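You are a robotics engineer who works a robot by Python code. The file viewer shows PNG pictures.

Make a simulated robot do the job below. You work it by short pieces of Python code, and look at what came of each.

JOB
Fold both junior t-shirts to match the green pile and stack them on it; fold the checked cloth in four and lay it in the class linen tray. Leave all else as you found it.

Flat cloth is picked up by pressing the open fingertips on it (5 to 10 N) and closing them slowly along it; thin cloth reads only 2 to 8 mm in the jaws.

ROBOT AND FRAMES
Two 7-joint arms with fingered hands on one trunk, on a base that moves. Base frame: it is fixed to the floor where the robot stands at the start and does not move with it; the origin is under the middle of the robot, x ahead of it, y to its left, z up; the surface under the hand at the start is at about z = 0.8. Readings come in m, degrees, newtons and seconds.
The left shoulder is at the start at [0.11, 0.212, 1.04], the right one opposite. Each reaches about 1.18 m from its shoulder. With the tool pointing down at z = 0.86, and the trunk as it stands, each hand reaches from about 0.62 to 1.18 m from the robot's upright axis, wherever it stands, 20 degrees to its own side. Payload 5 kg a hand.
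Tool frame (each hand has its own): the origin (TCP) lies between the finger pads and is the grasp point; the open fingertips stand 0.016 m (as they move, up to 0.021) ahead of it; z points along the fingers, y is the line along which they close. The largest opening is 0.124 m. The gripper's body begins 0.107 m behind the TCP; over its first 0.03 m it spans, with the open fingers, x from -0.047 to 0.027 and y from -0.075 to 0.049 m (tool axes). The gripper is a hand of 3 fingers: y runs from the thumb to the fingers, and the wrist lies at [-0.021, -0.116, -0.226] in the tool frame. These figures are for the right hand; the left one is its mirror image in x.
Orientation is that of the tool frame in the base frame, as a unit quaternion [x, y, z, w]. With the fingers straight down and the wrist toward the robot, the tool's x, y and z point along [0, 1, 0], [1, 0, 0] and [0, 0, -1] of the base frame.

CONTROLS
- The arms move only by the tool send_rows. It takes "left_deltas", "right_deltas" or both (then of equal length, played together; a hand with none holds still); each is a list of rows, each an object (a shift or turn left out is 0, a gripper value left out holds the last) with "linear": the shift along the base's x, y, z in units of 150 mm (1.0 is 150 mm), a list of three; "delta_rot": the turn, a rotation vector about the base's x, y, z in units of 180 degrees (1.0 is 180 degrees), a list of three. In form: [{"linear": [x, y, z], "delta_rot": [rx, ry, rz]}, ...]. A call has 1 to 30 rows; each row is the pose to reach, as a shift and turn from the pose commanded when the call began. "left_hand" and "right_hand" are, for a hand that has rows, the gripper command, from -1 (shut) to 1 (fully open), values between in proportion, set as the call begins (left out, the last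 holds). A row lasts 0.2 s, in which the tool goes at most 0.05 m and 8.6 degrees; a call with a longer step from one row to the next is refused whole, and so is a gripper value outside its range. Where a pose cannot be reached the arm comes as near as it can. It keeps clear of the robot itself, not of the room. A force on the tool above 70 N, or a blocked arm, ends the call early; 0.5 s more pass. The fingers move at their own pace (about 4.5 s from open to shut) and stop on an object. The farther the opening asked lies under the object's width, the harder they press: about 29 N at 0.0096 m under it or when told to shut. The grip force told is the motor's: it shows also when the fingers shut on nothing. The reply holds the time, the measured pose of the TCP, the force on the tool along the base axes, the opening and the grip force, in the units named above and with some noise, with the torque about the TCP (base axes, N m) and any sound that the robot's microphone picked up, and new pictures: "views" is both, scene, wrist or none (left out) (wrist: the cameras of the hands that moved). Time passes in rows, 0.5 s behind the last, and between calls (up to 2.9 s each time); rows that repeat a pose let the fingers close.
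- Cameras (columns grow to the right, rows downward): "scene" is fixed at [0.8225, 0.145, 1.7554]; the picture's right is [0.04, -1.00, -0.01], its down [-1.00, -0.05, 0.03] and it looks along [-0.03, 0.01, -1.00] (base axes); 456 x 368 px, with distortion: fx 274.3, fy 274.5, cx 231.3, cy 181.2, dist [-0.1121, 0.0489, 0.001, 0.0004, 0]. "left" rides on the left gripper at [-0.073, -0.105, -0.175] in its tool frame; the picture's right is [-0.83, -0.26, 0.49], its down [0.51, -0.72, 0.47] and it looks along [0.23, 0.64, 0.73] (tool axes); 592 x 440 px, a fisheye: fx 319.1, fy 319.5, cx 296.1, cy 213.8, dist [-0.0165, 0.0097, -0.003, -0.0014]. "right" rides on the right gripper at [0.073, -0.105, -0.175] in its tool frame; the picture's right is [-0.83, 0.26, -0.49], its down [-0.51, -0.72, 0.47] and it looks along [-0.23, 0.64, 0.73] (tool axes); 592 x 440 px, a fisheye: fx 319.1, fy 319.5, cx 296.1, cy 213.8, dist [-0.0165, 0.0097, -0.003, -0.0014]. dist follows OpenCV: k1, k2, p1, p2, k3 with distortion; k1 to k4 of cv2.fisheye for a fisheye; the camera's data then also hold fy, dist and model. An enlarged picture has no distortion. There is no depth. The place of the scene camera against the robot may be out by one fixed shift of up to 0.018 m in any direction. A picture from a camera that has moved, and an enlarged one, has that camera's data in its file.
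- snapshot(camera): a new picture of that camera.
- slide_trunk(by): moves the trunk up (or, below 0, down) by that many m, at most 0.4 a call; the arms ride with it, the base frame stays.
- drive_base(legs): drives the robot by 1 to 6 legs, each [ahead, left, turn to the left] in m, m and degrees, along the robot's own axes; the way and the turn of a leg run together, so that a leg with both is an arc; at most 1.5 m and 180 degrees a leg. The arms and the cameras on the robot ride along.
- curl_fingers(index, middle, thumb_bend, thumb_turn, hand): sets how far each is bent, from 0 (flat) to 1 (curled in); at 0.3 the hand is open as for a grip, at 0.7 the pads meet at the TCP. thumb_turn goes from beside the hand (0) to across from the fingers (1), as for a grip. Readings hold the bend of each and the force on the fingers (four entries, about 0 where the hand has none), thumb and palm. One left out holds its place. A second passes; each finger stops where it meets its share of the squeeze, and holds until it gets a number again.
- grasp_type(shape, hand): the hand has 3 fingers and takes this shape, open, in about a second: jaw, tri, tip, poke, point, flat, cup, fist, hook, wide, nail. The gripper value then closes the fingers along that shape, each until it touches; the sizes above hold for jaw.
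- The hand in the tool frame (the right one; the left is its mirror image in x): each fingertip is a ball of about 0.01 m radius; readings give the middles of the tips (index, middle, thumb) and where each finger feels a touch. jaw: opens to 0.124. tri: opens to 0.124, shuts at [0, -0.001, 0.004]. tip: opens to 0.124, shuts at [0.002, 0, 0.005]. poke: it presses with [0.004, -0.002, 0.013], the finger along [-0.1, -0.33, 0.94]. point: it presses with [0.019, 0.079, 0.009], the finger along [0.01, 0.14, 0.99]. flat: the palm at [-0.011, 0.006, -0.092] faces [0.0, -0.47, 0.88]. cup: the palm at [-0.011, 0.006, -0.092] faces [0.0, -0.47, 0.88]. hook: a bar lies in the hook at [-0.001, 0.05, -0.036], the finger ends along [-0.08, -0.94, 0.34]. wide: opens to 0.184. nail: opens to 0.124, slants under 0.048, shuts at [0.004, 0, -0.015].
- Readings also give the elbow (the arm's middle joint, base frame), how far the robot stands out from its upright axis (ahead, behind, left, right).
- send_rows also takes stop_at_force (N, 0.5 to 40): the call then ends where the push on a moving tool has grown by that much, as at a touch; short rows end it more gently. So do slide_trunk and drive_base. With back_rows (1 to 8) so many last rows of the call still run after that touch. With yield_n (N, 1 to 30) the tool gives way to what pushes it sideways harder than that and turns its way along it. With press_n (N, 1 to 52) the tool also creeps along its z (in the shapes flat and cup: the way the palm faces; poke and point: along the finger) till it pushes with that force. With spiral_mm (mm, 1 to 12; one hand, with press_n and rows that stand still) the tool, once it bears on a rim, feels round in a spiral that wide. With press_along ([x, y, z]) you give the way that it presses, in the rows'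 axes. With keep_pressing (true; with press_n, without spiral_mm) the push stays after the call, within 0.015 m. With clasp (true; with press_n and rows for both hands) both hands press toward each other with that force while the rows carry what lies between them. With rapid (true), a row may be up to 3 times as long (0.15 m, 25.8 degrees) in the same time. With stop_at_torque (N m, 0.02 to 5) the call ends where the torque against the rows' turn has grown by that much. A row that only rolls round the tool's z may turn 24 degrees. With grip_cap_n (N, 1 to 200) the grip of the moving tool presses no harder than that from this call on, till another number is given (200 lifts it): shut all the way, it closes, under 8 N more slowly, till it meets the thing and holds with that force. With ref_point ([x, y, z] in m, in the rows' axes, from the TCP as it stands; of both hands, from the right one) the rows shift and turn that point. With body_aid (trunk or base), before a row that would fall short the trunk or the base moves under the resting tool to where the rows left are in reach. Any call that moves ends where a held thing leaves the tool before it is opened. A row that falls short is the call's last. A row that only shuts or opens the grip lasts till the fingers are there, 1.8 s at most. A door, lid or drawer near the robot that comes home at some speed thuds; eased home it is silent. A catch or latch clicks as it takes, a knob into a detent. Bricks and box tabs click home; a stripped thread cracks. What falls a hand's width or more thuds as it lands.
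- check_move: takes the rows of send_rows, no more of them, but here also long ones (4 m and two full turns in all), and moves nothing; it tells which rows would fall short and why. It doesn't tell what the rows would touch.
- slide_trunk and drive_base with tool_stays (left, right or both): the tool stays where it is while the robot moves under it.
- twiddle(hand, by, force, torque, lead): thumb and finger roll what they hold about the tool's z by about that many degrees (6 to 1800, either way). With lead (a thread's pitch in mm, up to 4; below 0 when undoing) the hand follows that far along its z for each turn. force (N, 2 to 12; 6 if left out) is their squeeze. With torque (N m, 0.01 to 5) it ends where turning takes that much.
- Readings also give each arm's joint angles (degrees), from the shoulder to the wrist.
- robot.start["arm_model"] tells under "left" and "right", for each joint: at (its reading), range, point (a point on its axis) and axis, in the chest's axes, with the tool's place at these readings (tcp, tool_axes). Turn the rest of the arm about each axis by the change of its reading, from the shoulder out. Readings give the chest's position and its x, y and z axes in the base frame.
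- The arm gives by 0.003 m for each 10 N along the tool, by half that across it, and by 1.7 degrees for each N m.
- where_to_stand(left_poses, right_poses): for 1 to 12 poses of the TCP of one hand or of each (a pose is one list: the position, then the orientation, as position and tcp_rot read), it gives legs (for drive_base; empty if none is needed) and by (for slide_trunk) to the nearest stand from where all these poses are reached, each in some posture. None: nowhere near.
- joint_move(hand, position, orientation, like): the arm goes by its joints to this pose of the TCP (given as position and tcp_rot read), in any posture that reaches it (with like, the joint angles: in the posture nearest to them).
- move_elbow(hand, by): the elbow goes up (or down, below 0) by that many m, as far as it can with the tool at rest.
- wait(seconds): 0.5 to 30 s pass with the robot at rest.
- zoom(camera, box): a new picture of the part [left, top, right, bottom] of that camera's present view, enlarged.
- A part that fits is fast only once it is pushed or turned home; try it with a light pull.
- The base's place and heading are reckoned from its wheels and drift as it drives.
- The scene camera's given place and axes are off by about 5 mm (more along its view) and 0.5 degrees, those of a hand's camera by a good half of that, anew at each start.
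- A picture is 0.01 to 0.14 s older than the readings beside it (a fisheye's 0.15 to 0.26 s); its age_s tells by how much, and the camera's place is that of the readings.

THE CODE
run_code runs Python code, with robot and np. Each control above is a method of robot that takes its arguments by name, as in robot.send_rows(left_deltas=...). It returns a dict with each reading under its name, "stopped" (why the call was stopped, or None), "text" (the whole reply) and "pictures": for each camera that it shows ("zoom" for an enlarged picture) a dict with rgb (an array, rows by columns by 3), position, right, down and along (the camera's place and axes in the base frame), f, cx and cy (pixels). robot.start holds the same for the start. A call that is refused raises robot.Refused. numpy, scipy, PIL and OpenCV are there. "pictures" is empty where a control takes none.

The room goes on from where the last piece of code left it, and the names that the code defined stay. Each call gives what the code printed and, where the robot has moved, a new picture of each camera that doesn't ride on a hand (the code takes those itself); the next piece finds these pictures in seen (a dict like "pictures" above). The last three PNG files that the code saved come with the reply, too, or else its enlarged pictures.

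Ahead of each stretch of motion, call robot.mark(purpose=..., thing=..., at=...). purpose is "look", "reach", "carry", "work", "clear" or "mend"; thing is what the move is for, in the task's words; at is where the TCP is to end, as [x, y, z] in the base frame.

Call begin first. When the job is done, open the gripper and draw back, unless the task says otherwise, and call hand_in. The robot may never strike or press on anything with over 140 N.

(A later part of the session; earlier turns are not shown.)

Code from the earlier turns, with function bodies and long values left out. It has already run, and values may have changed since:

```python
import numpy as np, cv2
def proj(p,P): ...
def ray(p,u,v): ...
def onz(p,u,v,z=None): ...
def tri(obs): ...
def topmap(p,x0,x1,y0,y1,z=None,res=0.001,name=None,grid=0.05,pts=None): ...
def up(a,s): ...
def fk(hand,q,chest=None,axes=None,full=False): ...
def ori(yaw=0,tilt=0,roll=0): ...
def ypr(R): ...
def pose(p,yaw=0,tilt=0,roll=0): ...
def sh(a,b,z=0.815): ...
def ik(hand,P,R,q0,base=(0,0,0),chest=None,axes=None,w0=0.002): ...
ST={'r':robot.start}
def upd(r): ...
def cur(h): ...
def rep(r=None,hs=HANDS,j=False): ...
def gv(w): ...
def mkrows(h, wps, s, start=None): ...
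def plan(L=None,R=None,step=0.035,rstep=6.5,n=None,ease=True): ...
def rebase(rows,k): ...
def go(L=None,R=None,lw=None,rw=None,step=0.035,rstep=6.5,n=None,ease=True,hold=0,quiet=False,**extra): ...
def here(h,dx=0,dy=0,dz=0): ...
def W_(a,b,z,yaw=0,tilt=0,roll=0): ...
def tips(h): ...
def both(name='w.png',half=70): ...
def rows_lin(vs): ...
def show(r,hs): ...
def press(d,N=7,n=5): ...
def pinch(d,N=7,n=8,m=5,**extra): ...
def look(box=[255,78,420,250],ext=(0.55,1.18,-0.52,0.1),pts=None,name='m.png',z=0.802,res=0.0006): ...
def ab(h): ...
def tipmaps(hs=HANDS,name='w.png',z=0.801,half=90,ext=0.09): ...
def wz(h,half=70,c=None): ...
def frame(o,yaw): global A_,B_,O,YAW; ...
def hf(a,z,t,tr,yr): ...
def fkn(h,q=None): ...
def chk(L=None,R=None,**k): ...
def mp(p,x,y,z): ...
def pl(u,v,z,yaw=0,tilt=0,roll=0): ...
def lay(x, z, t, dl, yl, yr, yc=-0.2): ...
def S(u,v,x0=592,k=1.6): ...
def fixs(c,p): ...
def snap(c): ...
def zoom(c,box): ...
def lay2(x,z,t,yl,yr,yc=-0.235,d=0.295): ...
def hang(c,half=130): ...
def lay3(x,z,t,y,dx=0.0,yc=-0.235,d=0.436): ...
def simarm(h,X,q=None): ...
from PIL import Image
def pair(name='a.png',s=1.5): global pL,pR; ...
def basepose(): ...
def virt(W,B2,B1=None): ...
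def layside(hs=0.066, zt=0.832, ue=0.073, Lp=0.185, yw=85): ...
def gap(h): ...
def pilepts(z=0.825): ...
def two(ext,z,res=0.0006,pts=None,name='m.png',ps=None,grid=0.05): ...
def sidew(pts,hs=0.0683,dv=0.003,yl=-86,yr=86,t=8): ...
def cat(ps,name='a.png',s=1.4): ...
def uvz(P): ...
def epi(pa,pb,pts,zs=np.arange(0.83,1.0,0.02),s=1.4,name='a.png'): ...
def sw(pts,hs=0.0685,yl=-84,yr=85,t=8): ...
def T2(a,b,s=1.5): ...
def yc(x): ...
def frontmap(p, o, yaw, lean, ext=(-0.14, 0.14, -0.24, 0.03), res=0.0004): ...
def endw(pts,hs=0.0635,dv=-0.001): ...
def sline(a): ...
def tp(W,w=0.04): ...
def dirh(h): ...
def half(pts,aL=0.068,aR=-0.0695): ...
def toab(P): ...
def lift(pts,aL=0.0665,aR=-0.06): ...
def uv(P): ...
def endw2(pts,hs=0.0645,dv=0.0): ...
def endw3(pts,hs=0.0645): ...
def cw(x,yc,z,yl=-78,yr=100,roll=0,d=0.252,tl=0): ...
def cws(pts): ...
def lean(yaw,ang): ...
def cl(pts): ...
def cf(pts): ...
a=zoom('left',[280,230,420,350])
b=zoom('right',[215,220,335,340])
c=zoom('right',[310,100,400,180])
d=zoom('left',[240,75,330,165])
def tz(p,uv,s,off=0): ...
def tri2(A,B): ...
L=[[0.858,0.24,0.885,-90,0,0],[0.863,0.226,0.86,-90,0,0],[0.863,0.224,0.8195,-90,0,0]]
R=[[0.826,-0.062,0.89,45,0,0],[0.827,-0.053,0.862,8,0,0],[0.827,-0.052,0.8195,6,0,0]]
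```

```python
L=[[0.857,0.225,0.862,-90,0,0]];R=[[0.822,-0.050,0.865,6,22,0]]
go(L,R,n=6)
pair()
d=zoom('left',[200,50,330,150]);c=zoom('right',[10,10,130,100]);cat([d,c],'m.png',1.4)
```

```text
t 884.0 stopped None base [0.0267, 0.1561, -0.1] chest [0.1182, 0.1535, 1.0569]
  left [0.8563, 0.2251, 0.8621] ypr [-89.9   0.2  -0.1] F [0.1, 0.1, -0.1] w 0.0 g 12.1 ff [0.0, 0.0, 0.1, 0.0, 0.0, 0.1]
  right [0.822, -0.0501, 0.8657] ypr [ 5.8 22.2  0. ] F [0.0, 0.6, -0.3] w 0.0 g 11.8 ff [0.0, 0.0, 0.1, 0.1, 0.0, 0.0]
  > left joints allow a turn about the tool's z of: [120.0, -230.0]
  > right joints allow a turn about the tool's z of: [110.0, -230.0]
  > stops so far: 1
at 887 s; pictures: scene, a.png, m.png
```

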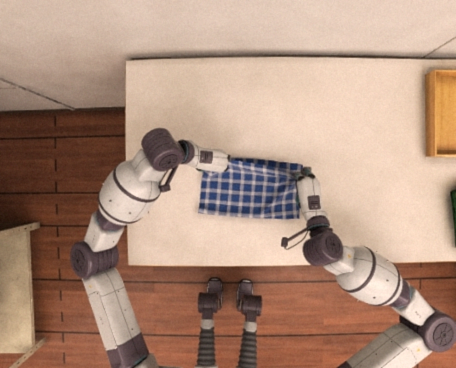

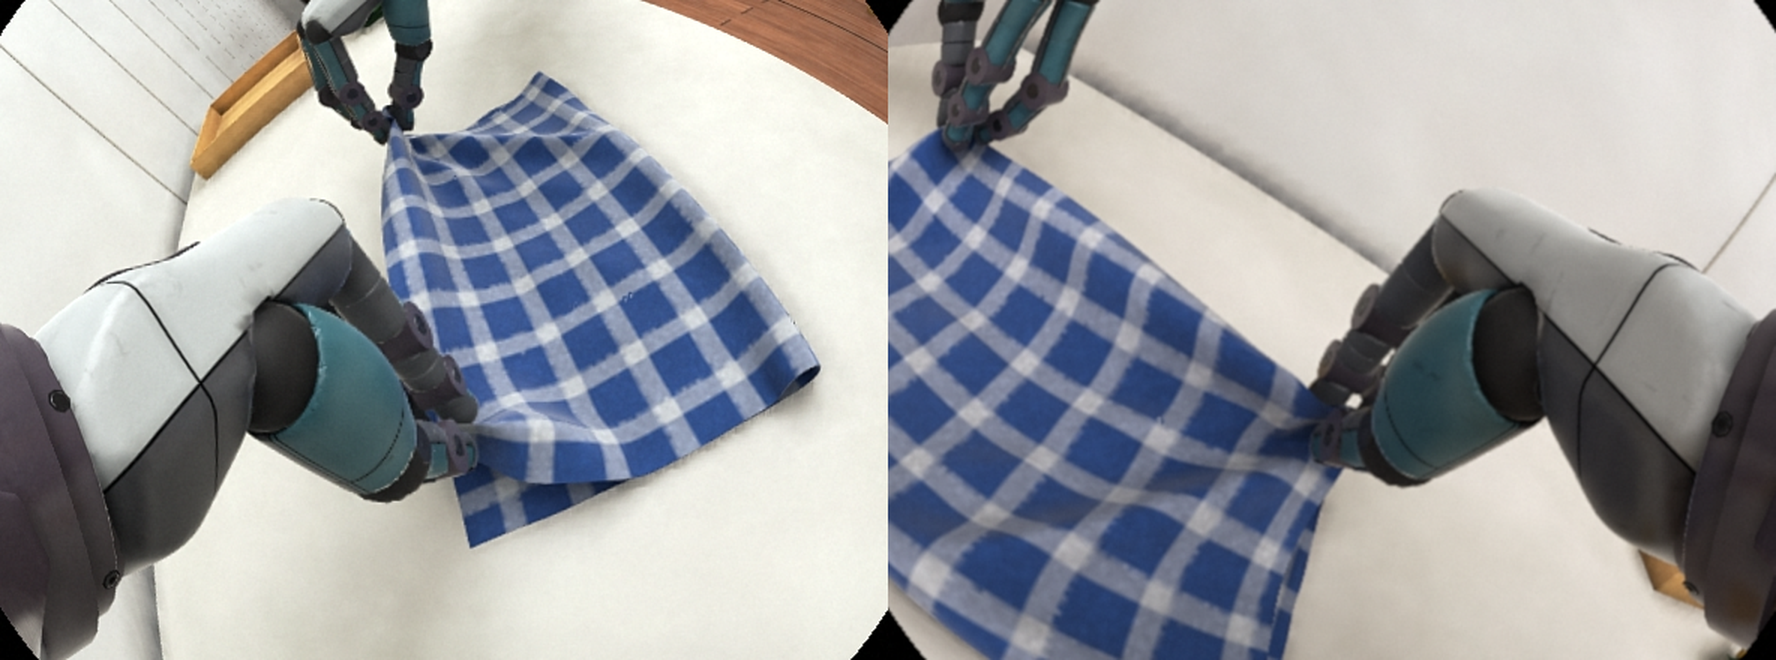

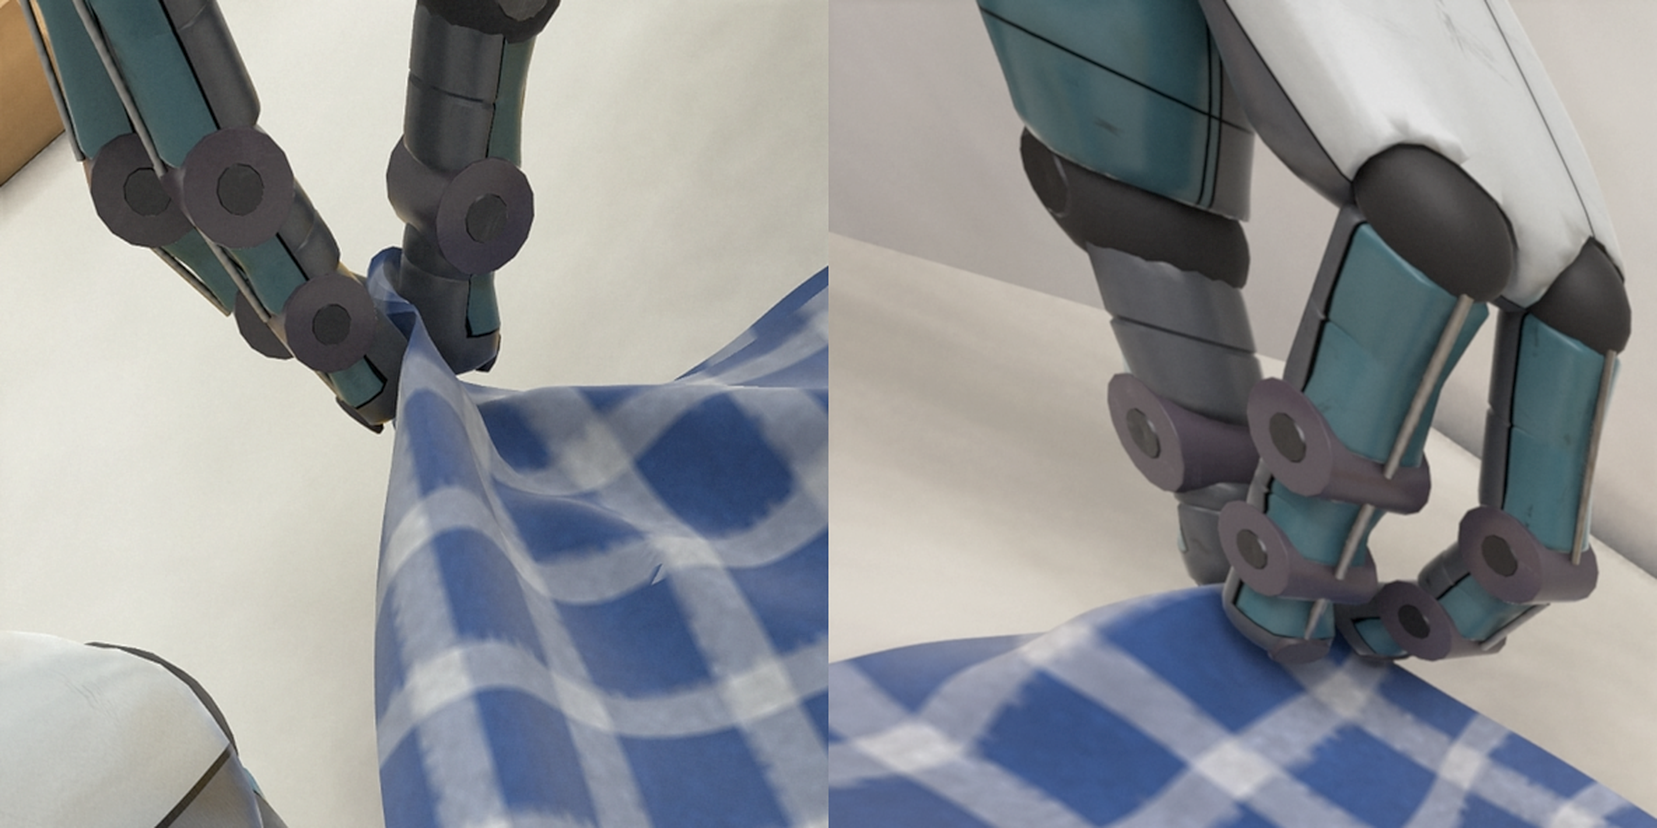

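```python
robot.mark(purpose='clear',thing='checked cloth',at=[0.853,0.24,0.88])
go([[0.854,0.230,0.866,-90,0,0]],[[0.824,-0.050,0.87,6,20,0]],lw=0.04,rw=0.04,n=7,ease=False,quiet=True)
go([[0.853,0.245,0.89,-90,0,0]],[[0.825,-0.065,0.895,12,10,0]],n=4)
pair()
Z=look(box=[170,95,330,260],ext=(0.56,1.0,-0.16,0.36),name='m.png',res=0.0006)
two((0.6,0.96,-0.14,0.32),0.802,res=0.00055,name='w.png')
```

```text
t 890.4 stopped None base [0.0267, 0.1561, -0.1] chest [0.1181, 0.1536, 1.0578]
  left [0.8533, 0.2453, 0.8905] ypr [-89.9  -0.3  -0.2] F [0.2, 0.3, -0.3] w 0.0386 g 0.0 ff [0.0, 0.0, 0.0, 0.1, 0.0, 0.0]
  right [0.8251, -0.0652, 0.8946] ypr [12.  10.2  0.2] F [0.3, 0.1, -0.1] w 0.038 g 0.2 ff [0.0, 0.1, 0.1, 0.1, 0.0, 0.1]
  > left joints allow a turn about the tool's z of: [120.0, -230.0]
  > right joints allow a turn about the tool's z of: [130.0, -210.0]
  > stops so far: 1
at 890 s; pictures: scene, a.png, m.png, w.png
```

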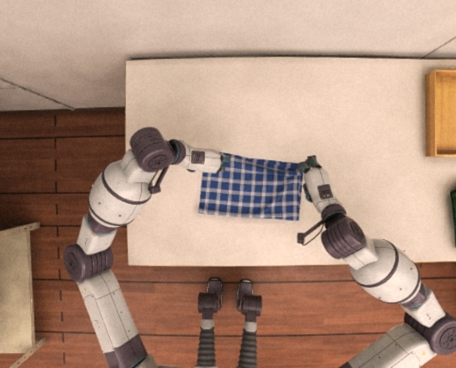

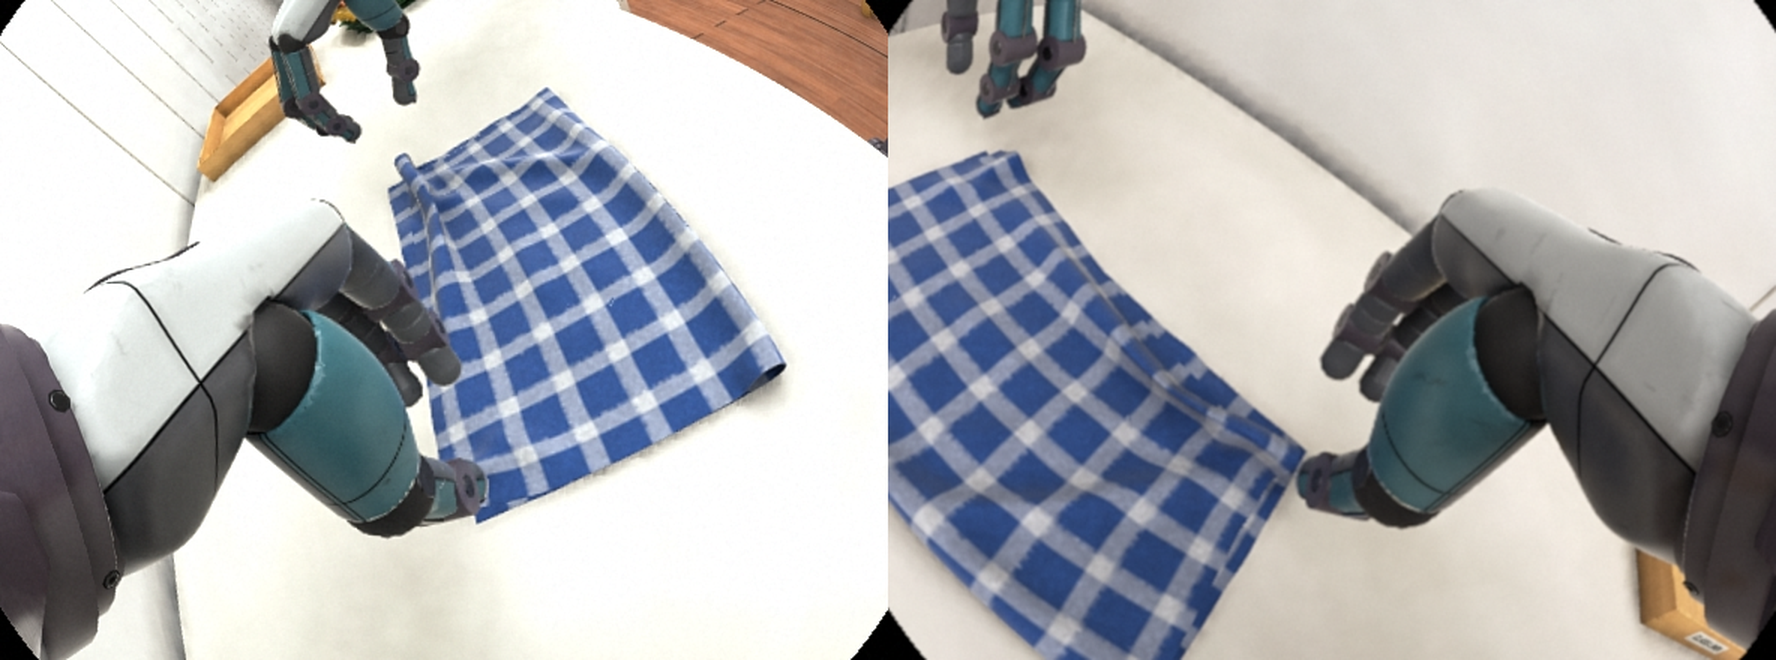

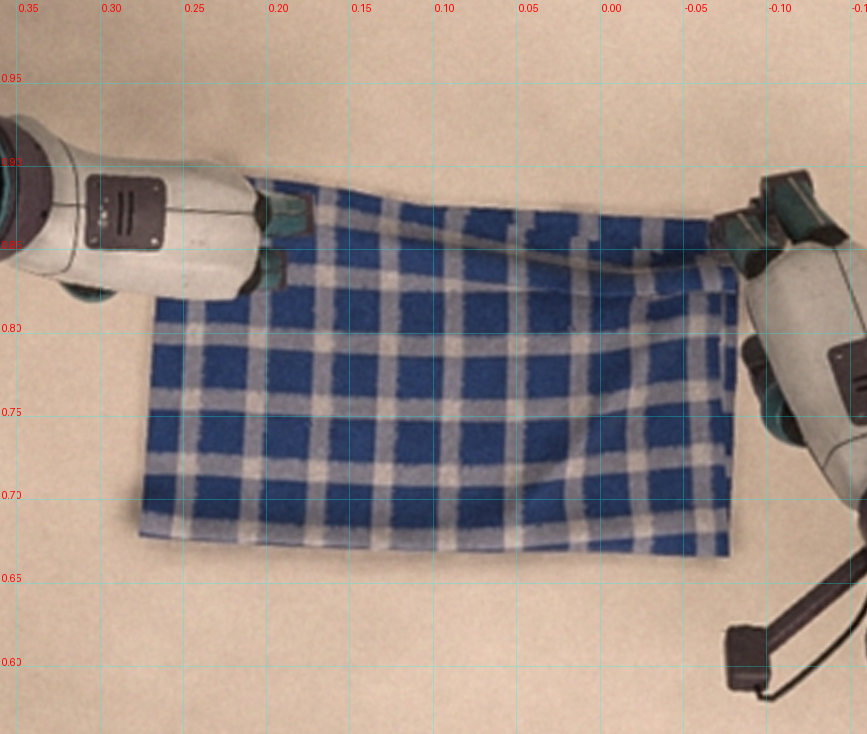

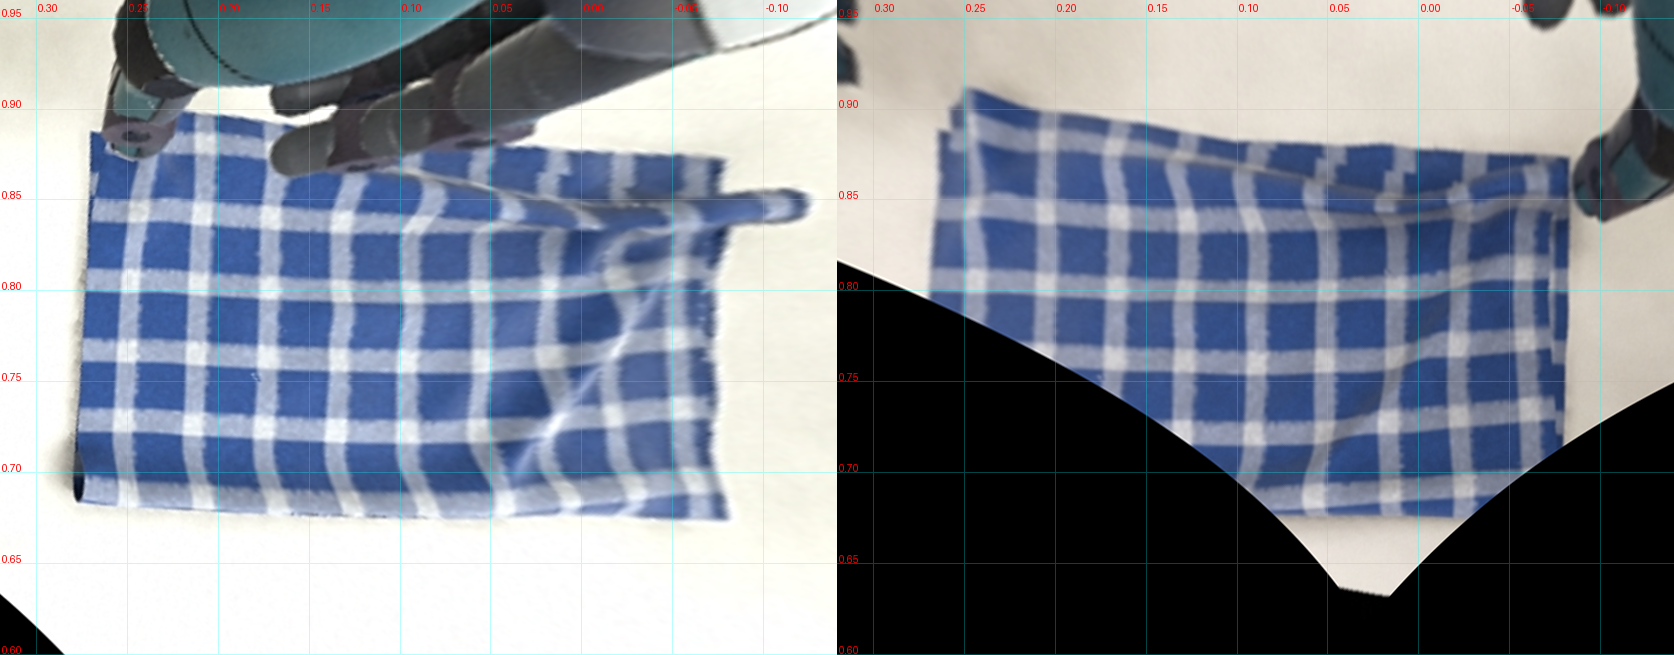

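```python
d=zoom('left',[235,75,315,155]);b=zoom('right',[190,250,310,370]);cat([d,b],'m.png',1.5)
Zs=zoom('scene',[270,145,315,190]);topmap(Zs,0.77,0.9,-0.11,0.02,z=0.81,res=0.0002,name='w.png',grid=0.02)
```

```text
at 890 s; pictures: m.png, w.png
```

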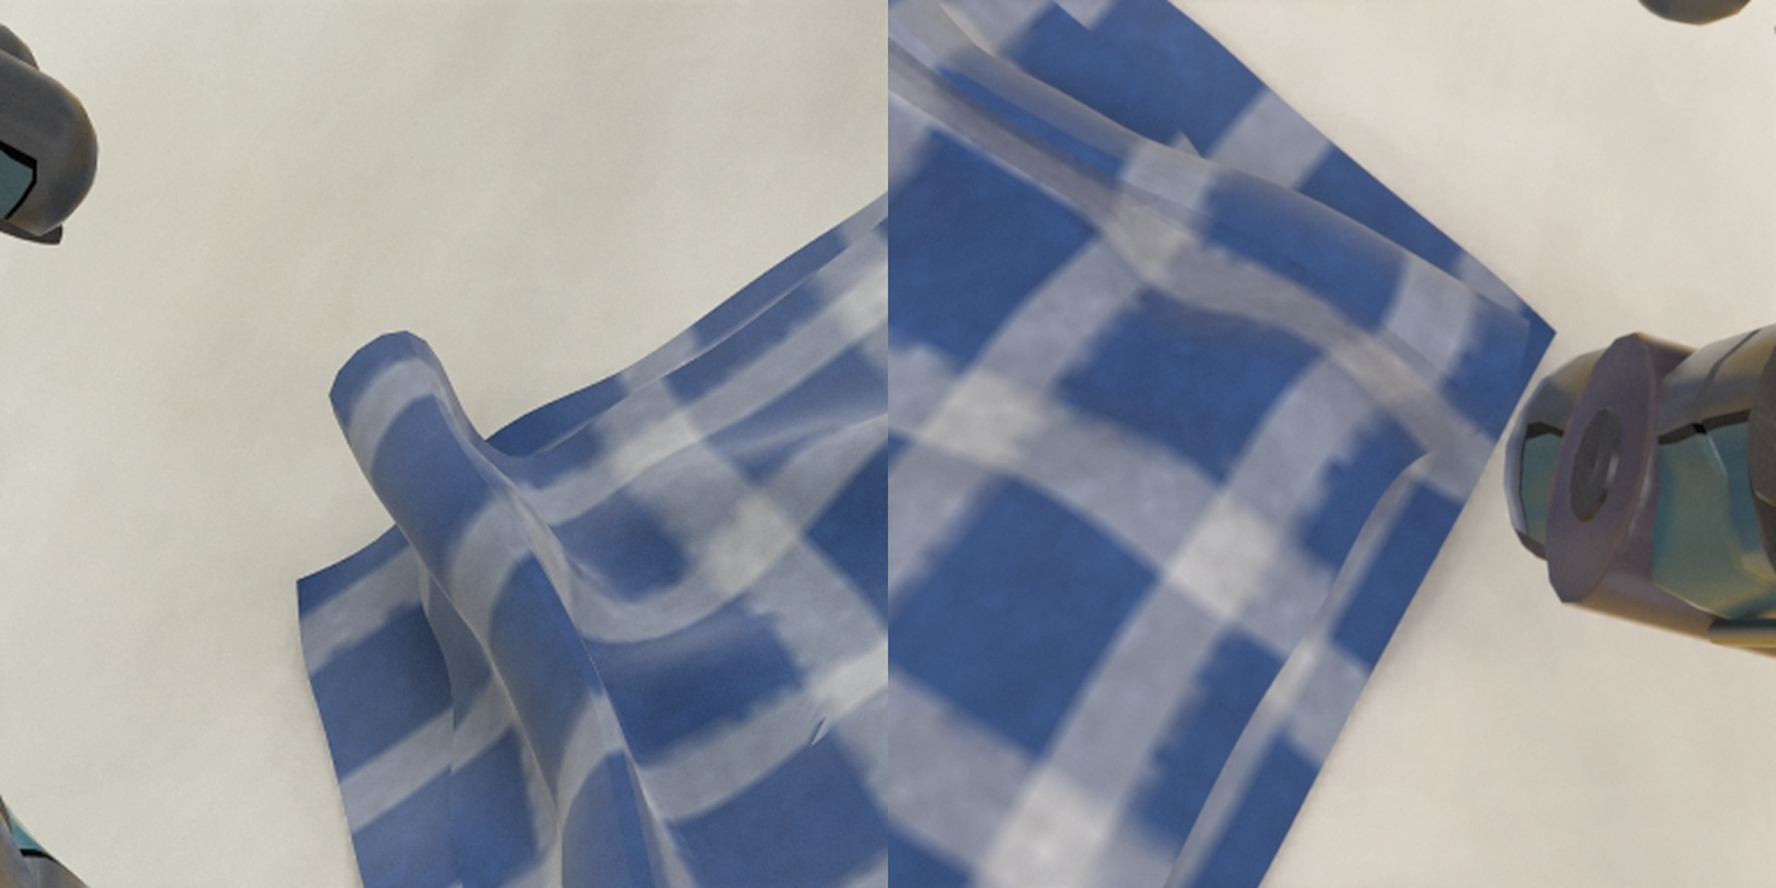

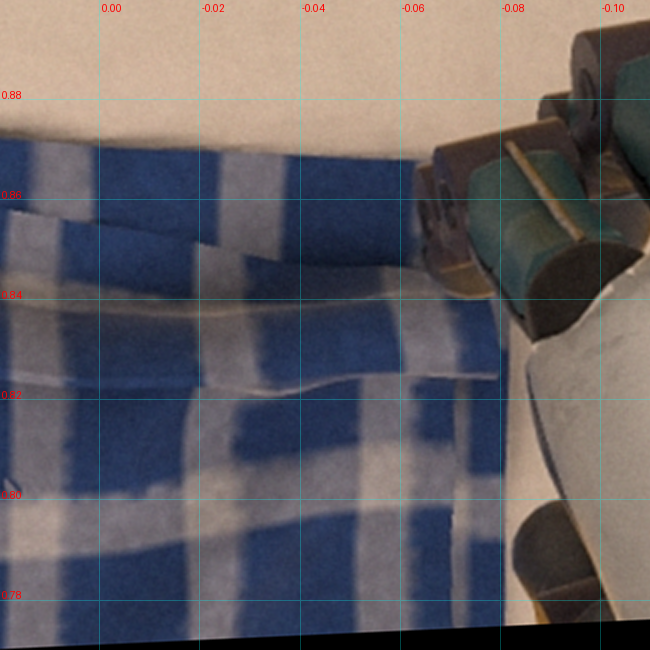

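```python
Lg=[0.702,0.099,0.85,-91.5,-0.3,0];Rg=[0.851,0.0945,0.85,88.5,-0.3,0]
L=[[0.73,0.19,0.892,-91,0,0],Lg];R=[[0.845,0.0,0.892,55,3,0],Rg]
print(chk(L+[np.array(Lg)-[0,0,0.037,0,0,0]],R+[np.array(Rg)-[0,0,0.037,0,0,0]]))
print(ST['r']['left_elbow'],ST['r']['left_joint angles'])
def tp2(W,w=0.07):
    M=ori(*W[3:]).as_matrix();c=np.r_[W[:2],0.803];s=1 if W[3]>0 else -1
    return [c+M@np.array(v) for v in ([0,-(w/2+0.0105),0],[s*0.009,w/2+0.0095,0],[-s*0.016,w/2+0.0105,0])]
two((0.62,0.94,-0.12,0.32),0.803,res=0.00055,name='w.png',pts=tp2(Lg)+tp2(Rg))
```

```text
left lowest elbow [0.534 0.583 0.89 ] last [0.534 0.583 0.89 ] q [104.  31. -60. 106.  89. -77. -23.] lowest wrist 1.039 err 0.000
right lowest elbow [ 0.536 -0.302  0.96 ] last [ 0.536 -0.302  0.96 ] q [115.  34. -69.  83. 102. -75. -45.] lowest wrist 1.039 err 0.000
16 rows: every row is in reach
False
[0.5422, 0.6011, 0.9509] [112.2, 33.4, -54.4, 81.7, 98.5, -87.9, -43.9]
at 890 s; pictures: scene, w.png
```

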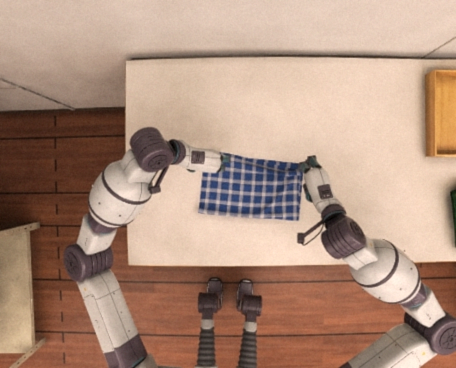

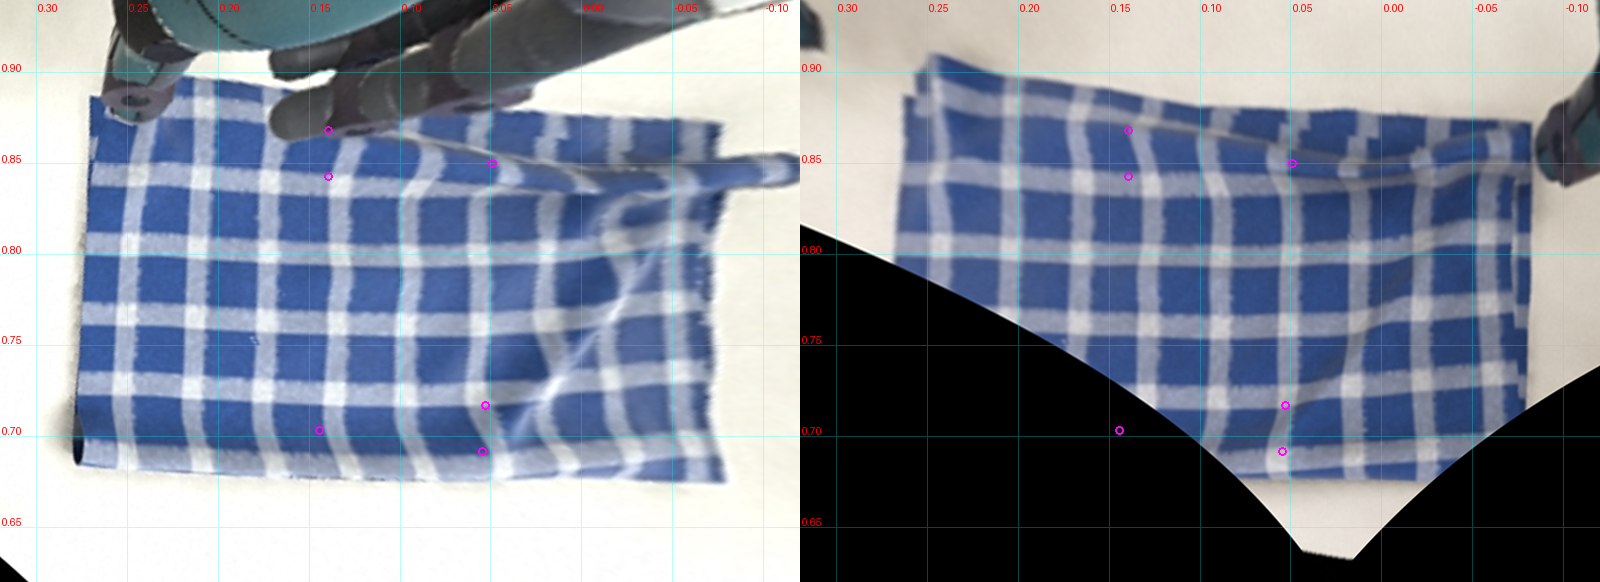

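```python
robot.mark(purpose='reach',thing='checked cloth (centre line)',at=[0.706,0.099,0.813])
r=upd(robot.move_elbow(hand='left',by=0.05));print(r['left_elbow'],r['left_joint angles'])
Lg=[0.706,0.099,0.848,-91.5,-0.3,0];Rg=[0.852,0.0945,0.848,88.5,-0.3,0]
L=[[0.73,0.19,0.892,-91,0,0],Lg];R=[[0.845,0.0,0.892,55,3,0],Rg]
if chk(L+[np.array(Lg)-[0,0,0.036,0,0,0]],R+[np.array(Rg)-[0,0,0.036,0,0,0]]):
    go(L,R,lw=0.07,rw=0.07)
    pair()
    two((0.62,0.94,-0.12,0.32),0.803,res=0.00055,name='w.png',pts=list(tips('left'))+list(tips('right')))
    Z=look(box=[170,95,330,260],ext=(0.56,1.0,-0.16,0.36),name='m.png',res=0.0006,pts=list(tips('left'))+list(tips('right')))
```

```text
[0.5381, 0.623, 1.004] [120.6, 37.0, -68.8, 81.8, 107.6, -79.9, -45.7]
left lowest elbow [0.542 0.607 0.963] last [0.542 0.607 0.963] q [115.  35. -75. 106.  96. -67. -24.] lowest wrist 1.038 err 0.000
right lowest elbow [ 0.537 -0.302  0.96 ] last [ 0.537 -0.302  0.96 ] q [115.  34. -69.  83. 102. -75. -45.] lowest wrist 1.038 err 0.000
16 rows: every row is in reach
t 894.8 stopped None base [0.0267, 0.1561, -0.1] chest [0.118, 0.1537, 1.0578]
  left [0.7058, 0.0993, 0.848] ypr [-91.7   0.   -0.2] F [0.2, 0.3, -0.1] w 0.0668 g 0.1 ff [0.0, 0.1, 0.1, 0.1, 0.0, 0.0]
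  right [0.853, 0.095, 0.848] ypr [88.7 -0.3 -0.2] F [0.3, 0.4, -0.3] w 0.0696 g 0.1 ff [0.0, 0.0, 0.0, 0.0, 0.1, 0.0]
  > left joints allow a turn about the tool's z of: [100.0, -160.0]
  > right joints allow a turn about the tool's z of: [70.0, -130.0]
  > stops so far: 1
at 895 s; pictures: scene, a.png, w.png, m.png
```

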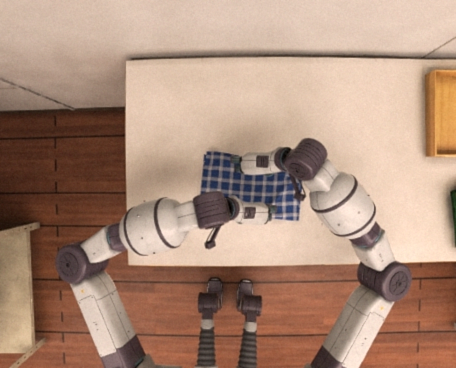

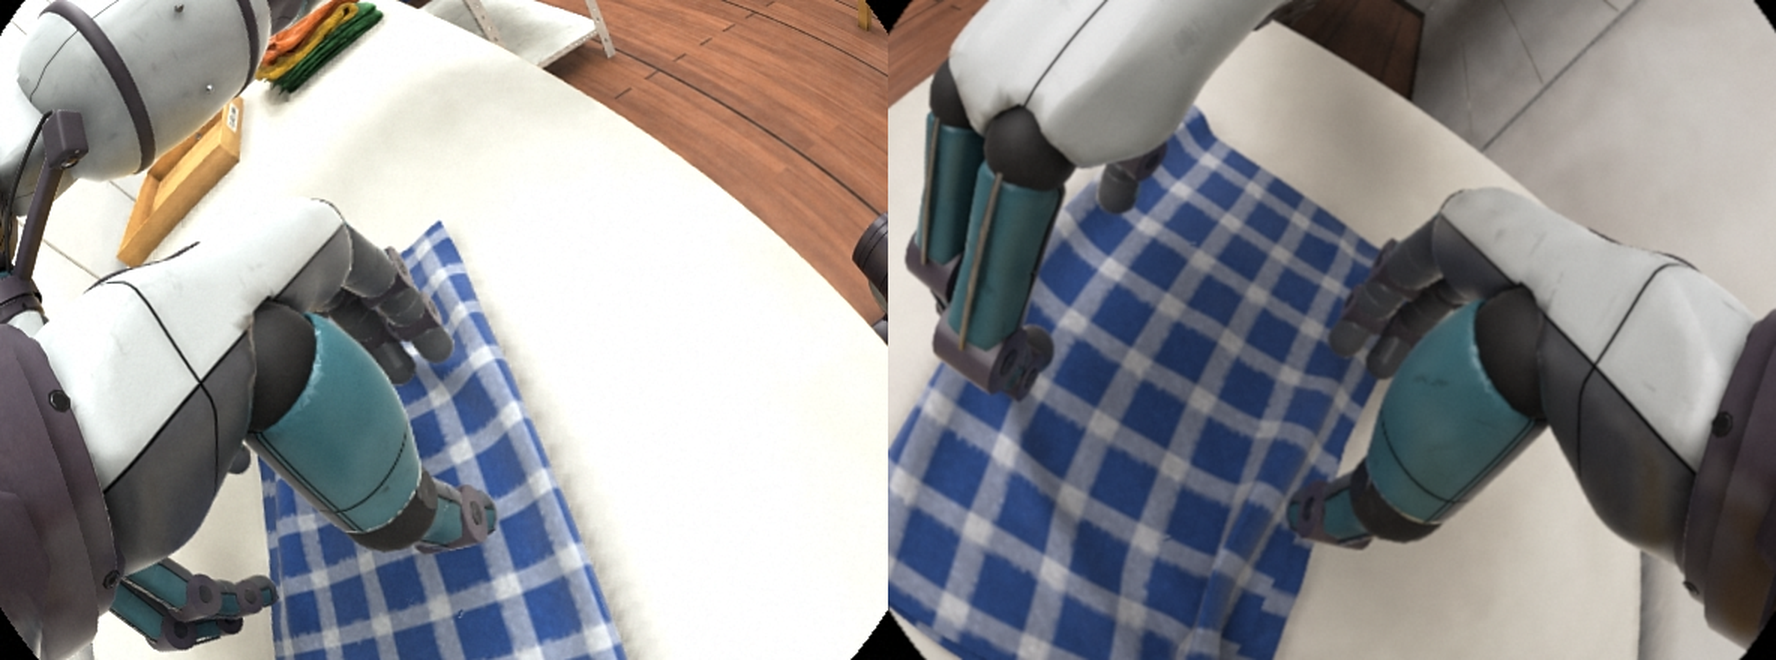

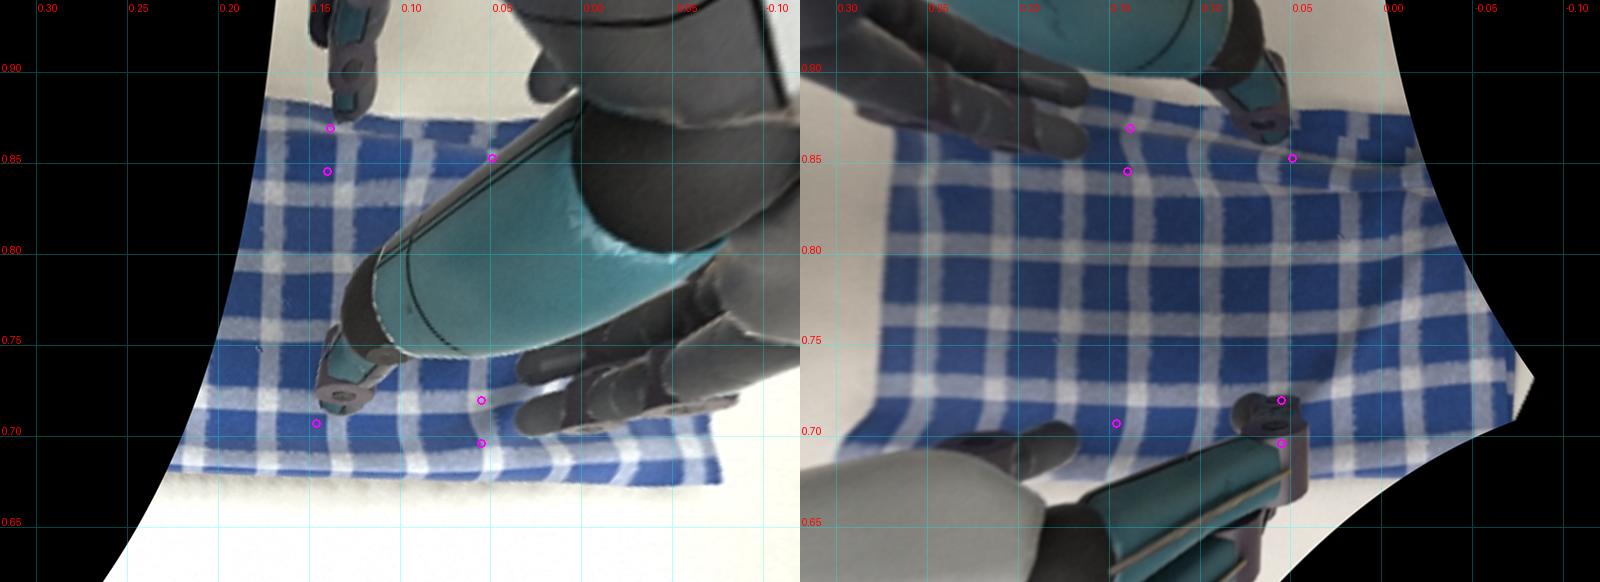

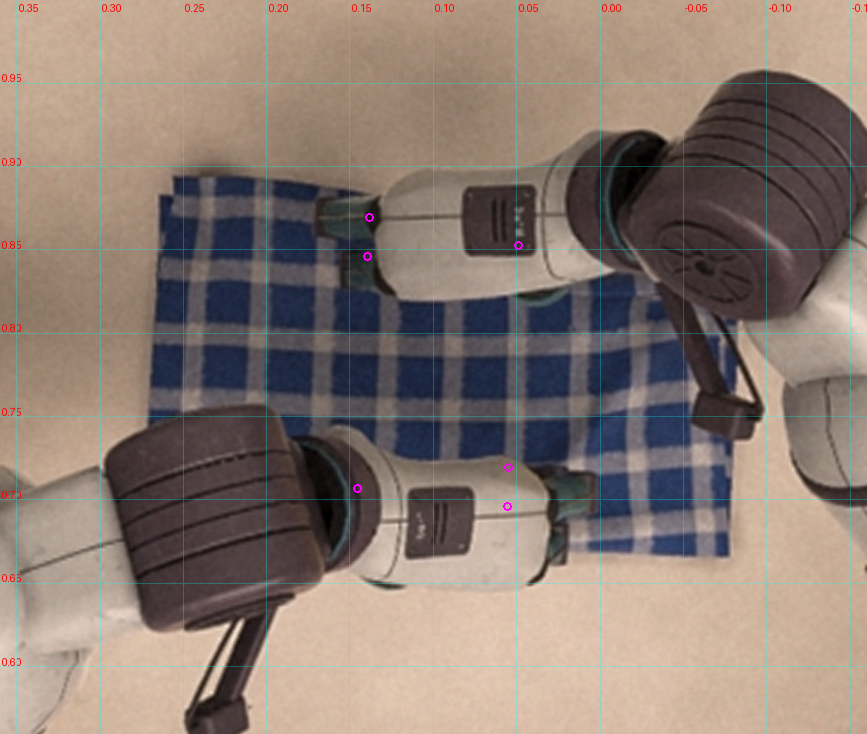

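```python
go([[0.706,0.1,0.8195,-91.5,-0.3,0]],[[0.852,0.0975,0.8195,88.5,-0.3,0]],n=4,quiet=True)
press({'left':[0,0,0],'right':[0,0,0]},7,5)
print(tips('left'),tips('right'))
robot.mark(purpose='work',thing='checked cloth (second fold)',at=[0.706,0.1,1.0])
pinch({'left':[0,0,0],'right':[0,0,0]},7,n=16,m=1,grip_cap_n=18)
print(gap('left'),gap('right'))
pair()
Z=look(box=[170,95,330,260],ext=(0.56,1.0,-0.16,0.36),name='m.png',res=0.0006,pts=list(tips('left'))+list(tips('right')))
```

```text
t 897.3 stopped None base [0.0267, 0.1561, -0.1] chest [0.1172, 0.1537, 1.0573]
  left [0.7056, 0.0991, 0.8137] ypr [-91.1  -0.1  -0. ] F [0.6, 1.0, 5.3] w 0.0691 g 0.0 ff [0.1, 0.1, 0.0, 0.0, 0.1, 0.0]
  right [0.8512, 0.0978, 0.8133] ypr [88.2 -0.1 -0.1] F [1.3, -0.6, 6.0] w 0.07 g 0.1 ff [0.0, 0.0, 0.0, 0.0, 0.0, 0.0]
  > stops so far: 1
[[0.69621588 0.05498753 0.80931159]
 [0.72010512 0.05421224 0.80801051]
 [0.70701186 0.14468619 0.81109119]] [[0.84481197 0.14171691 0.8081982 ]
 [0.86810005 0.14107474 0.80984533]
 [0.85071645 0.05118383 0.80939373]]
t 904.0 stopped None base [0.0267, 0.1561, -0.1] chest [0.1167, 0.1538, 1.0573]
  left [0.7055, 0.0999, 0.8147] ypr [-91.3  -0.5   0.2] F [-0.8, 0.3, 6.6] w 0.0 g 17.7 ff [0.1, 0.0, 0.0, 0.1, 0.1, 0.0]
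  right [0.8508, 0.0981, 0.8142] ypr [88.2 -0.3 -0.1] F [-0.2, 1.5, 8.3] w 0.0 g 18.3 ff [0.0, 0.0, 0.0, 0.1, 0.1, 0.1]
  > stops so far: 1
[0.0211 0.0206] [0.0221 0.0209]
at 904 s; pictures: scene, a.png, m.png
```

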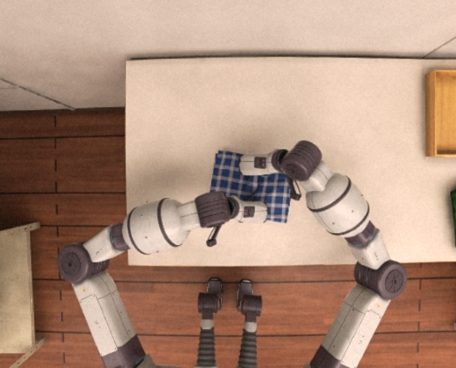

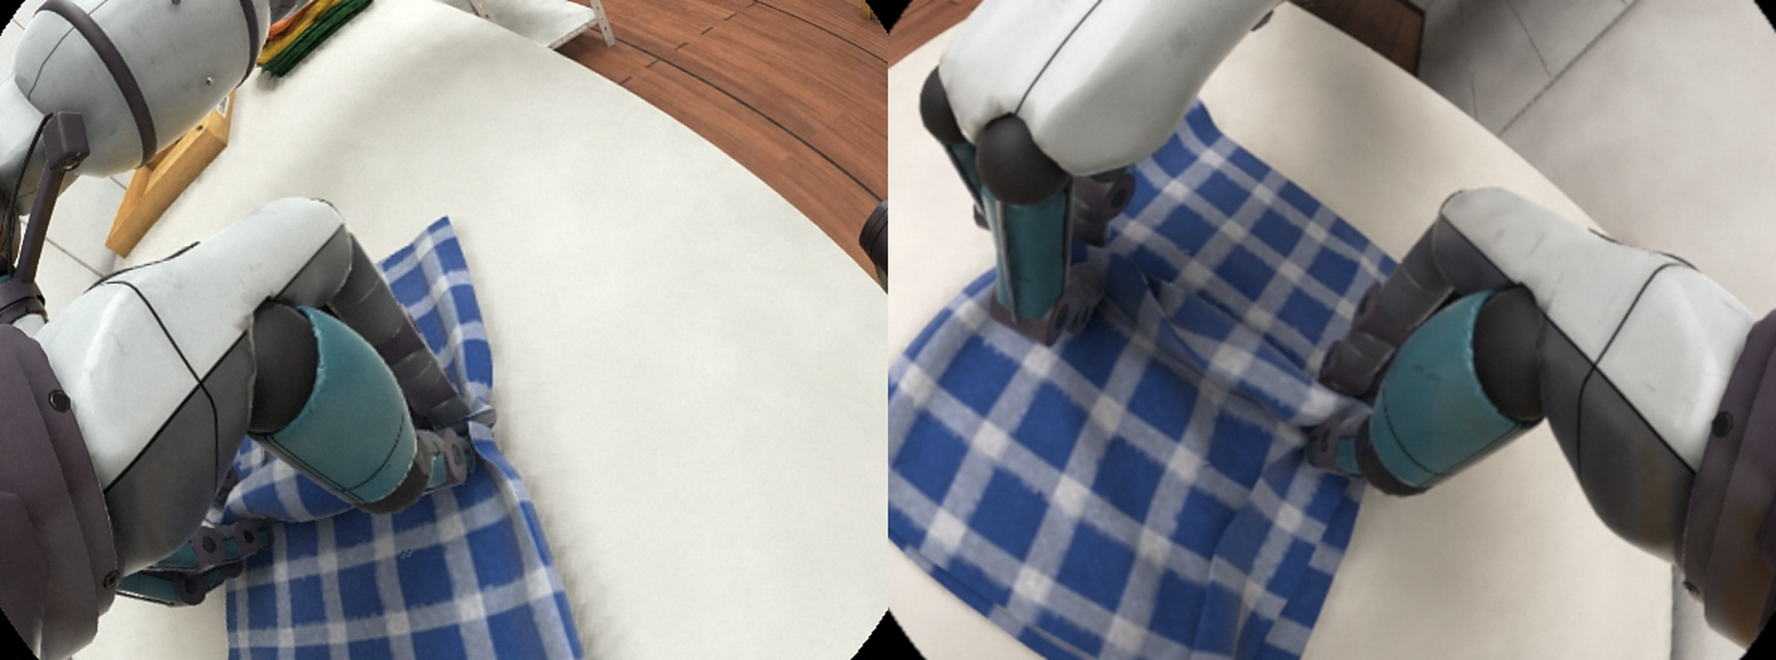

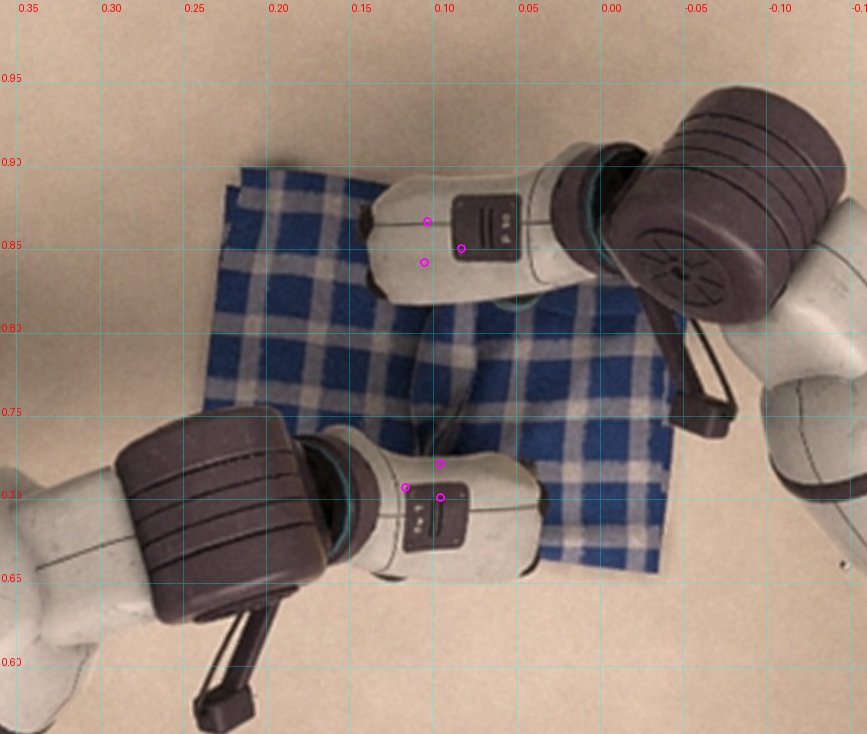

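```python
L=[[0.7055,0.098,0.90,-91,0,0],[0.706,0.096,1.0,-91,0,2],[0.707,0.096,1.06,-91,0,5]]
R=[[0.851,0.100,0.90,89,0,0],[0.8515,0.102,1.0,89,0,-2],[0.8525,0.102,1.06,89,0,-5]]
if chk(L,R):
    go(L,R,step=0.018)
    print(gap('left'),gap('right'))
    pair()
    Zs=zoom('scene',[170,110,330,250]);Image.fromarray(Zs['rgb']).resize((912,int(912*Zs['rgb'].shape[0]/Zs['rgb'].shape[1])),Image.LANCZOS).save('m.png')
```

```text
left lowest elbow [0.542 0.606 0.971] last [0.56  0.581 1.092] q [133.  31. -66. 101. 106. -79. -19.] lowest wrist 1.056 err 0.000
right lowest elbow [ 0.538 -0.298  0.965] last [ 0.558 -0.274  1.082] q [131.  30. -63.  78. 107. -86. -39.] lowest wrist 1.055 err 0.000
9 rows: every row is in reach
t 908.0 stopped None base [0.0267, 0.1561, -0.1] chest [0.1182, 0.1536, 1.0573]
  left [0.7081, 0.0965, 1.0559] ypr [-91.3  -0.1   4.7] F [0.4, 0.1, -0.4] w 0.0 g 18.3 ff [0.0, 0.0, 0.0, 0.1, 0.0, 0.0]
  right [0.8534, 0.1009, 1.0552] ypr [89.2  0.  -4.6] F [0.1, 0.0, -0.6] w 0.0 g 18.2 ff [0.1, 0.0, 0.0, 0.1, 0.1, 0.0]
  > left joints allow a turn about the tool's z of: [100.0, -150.0]
  > right joints allow a turn about the tool's z of: [70.0, -110.0]
  > stops so far: 1
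[0.0211 0.0206] [0.0216 0.0204]
at 910 s; pictures: scene, a.png, m.png
```

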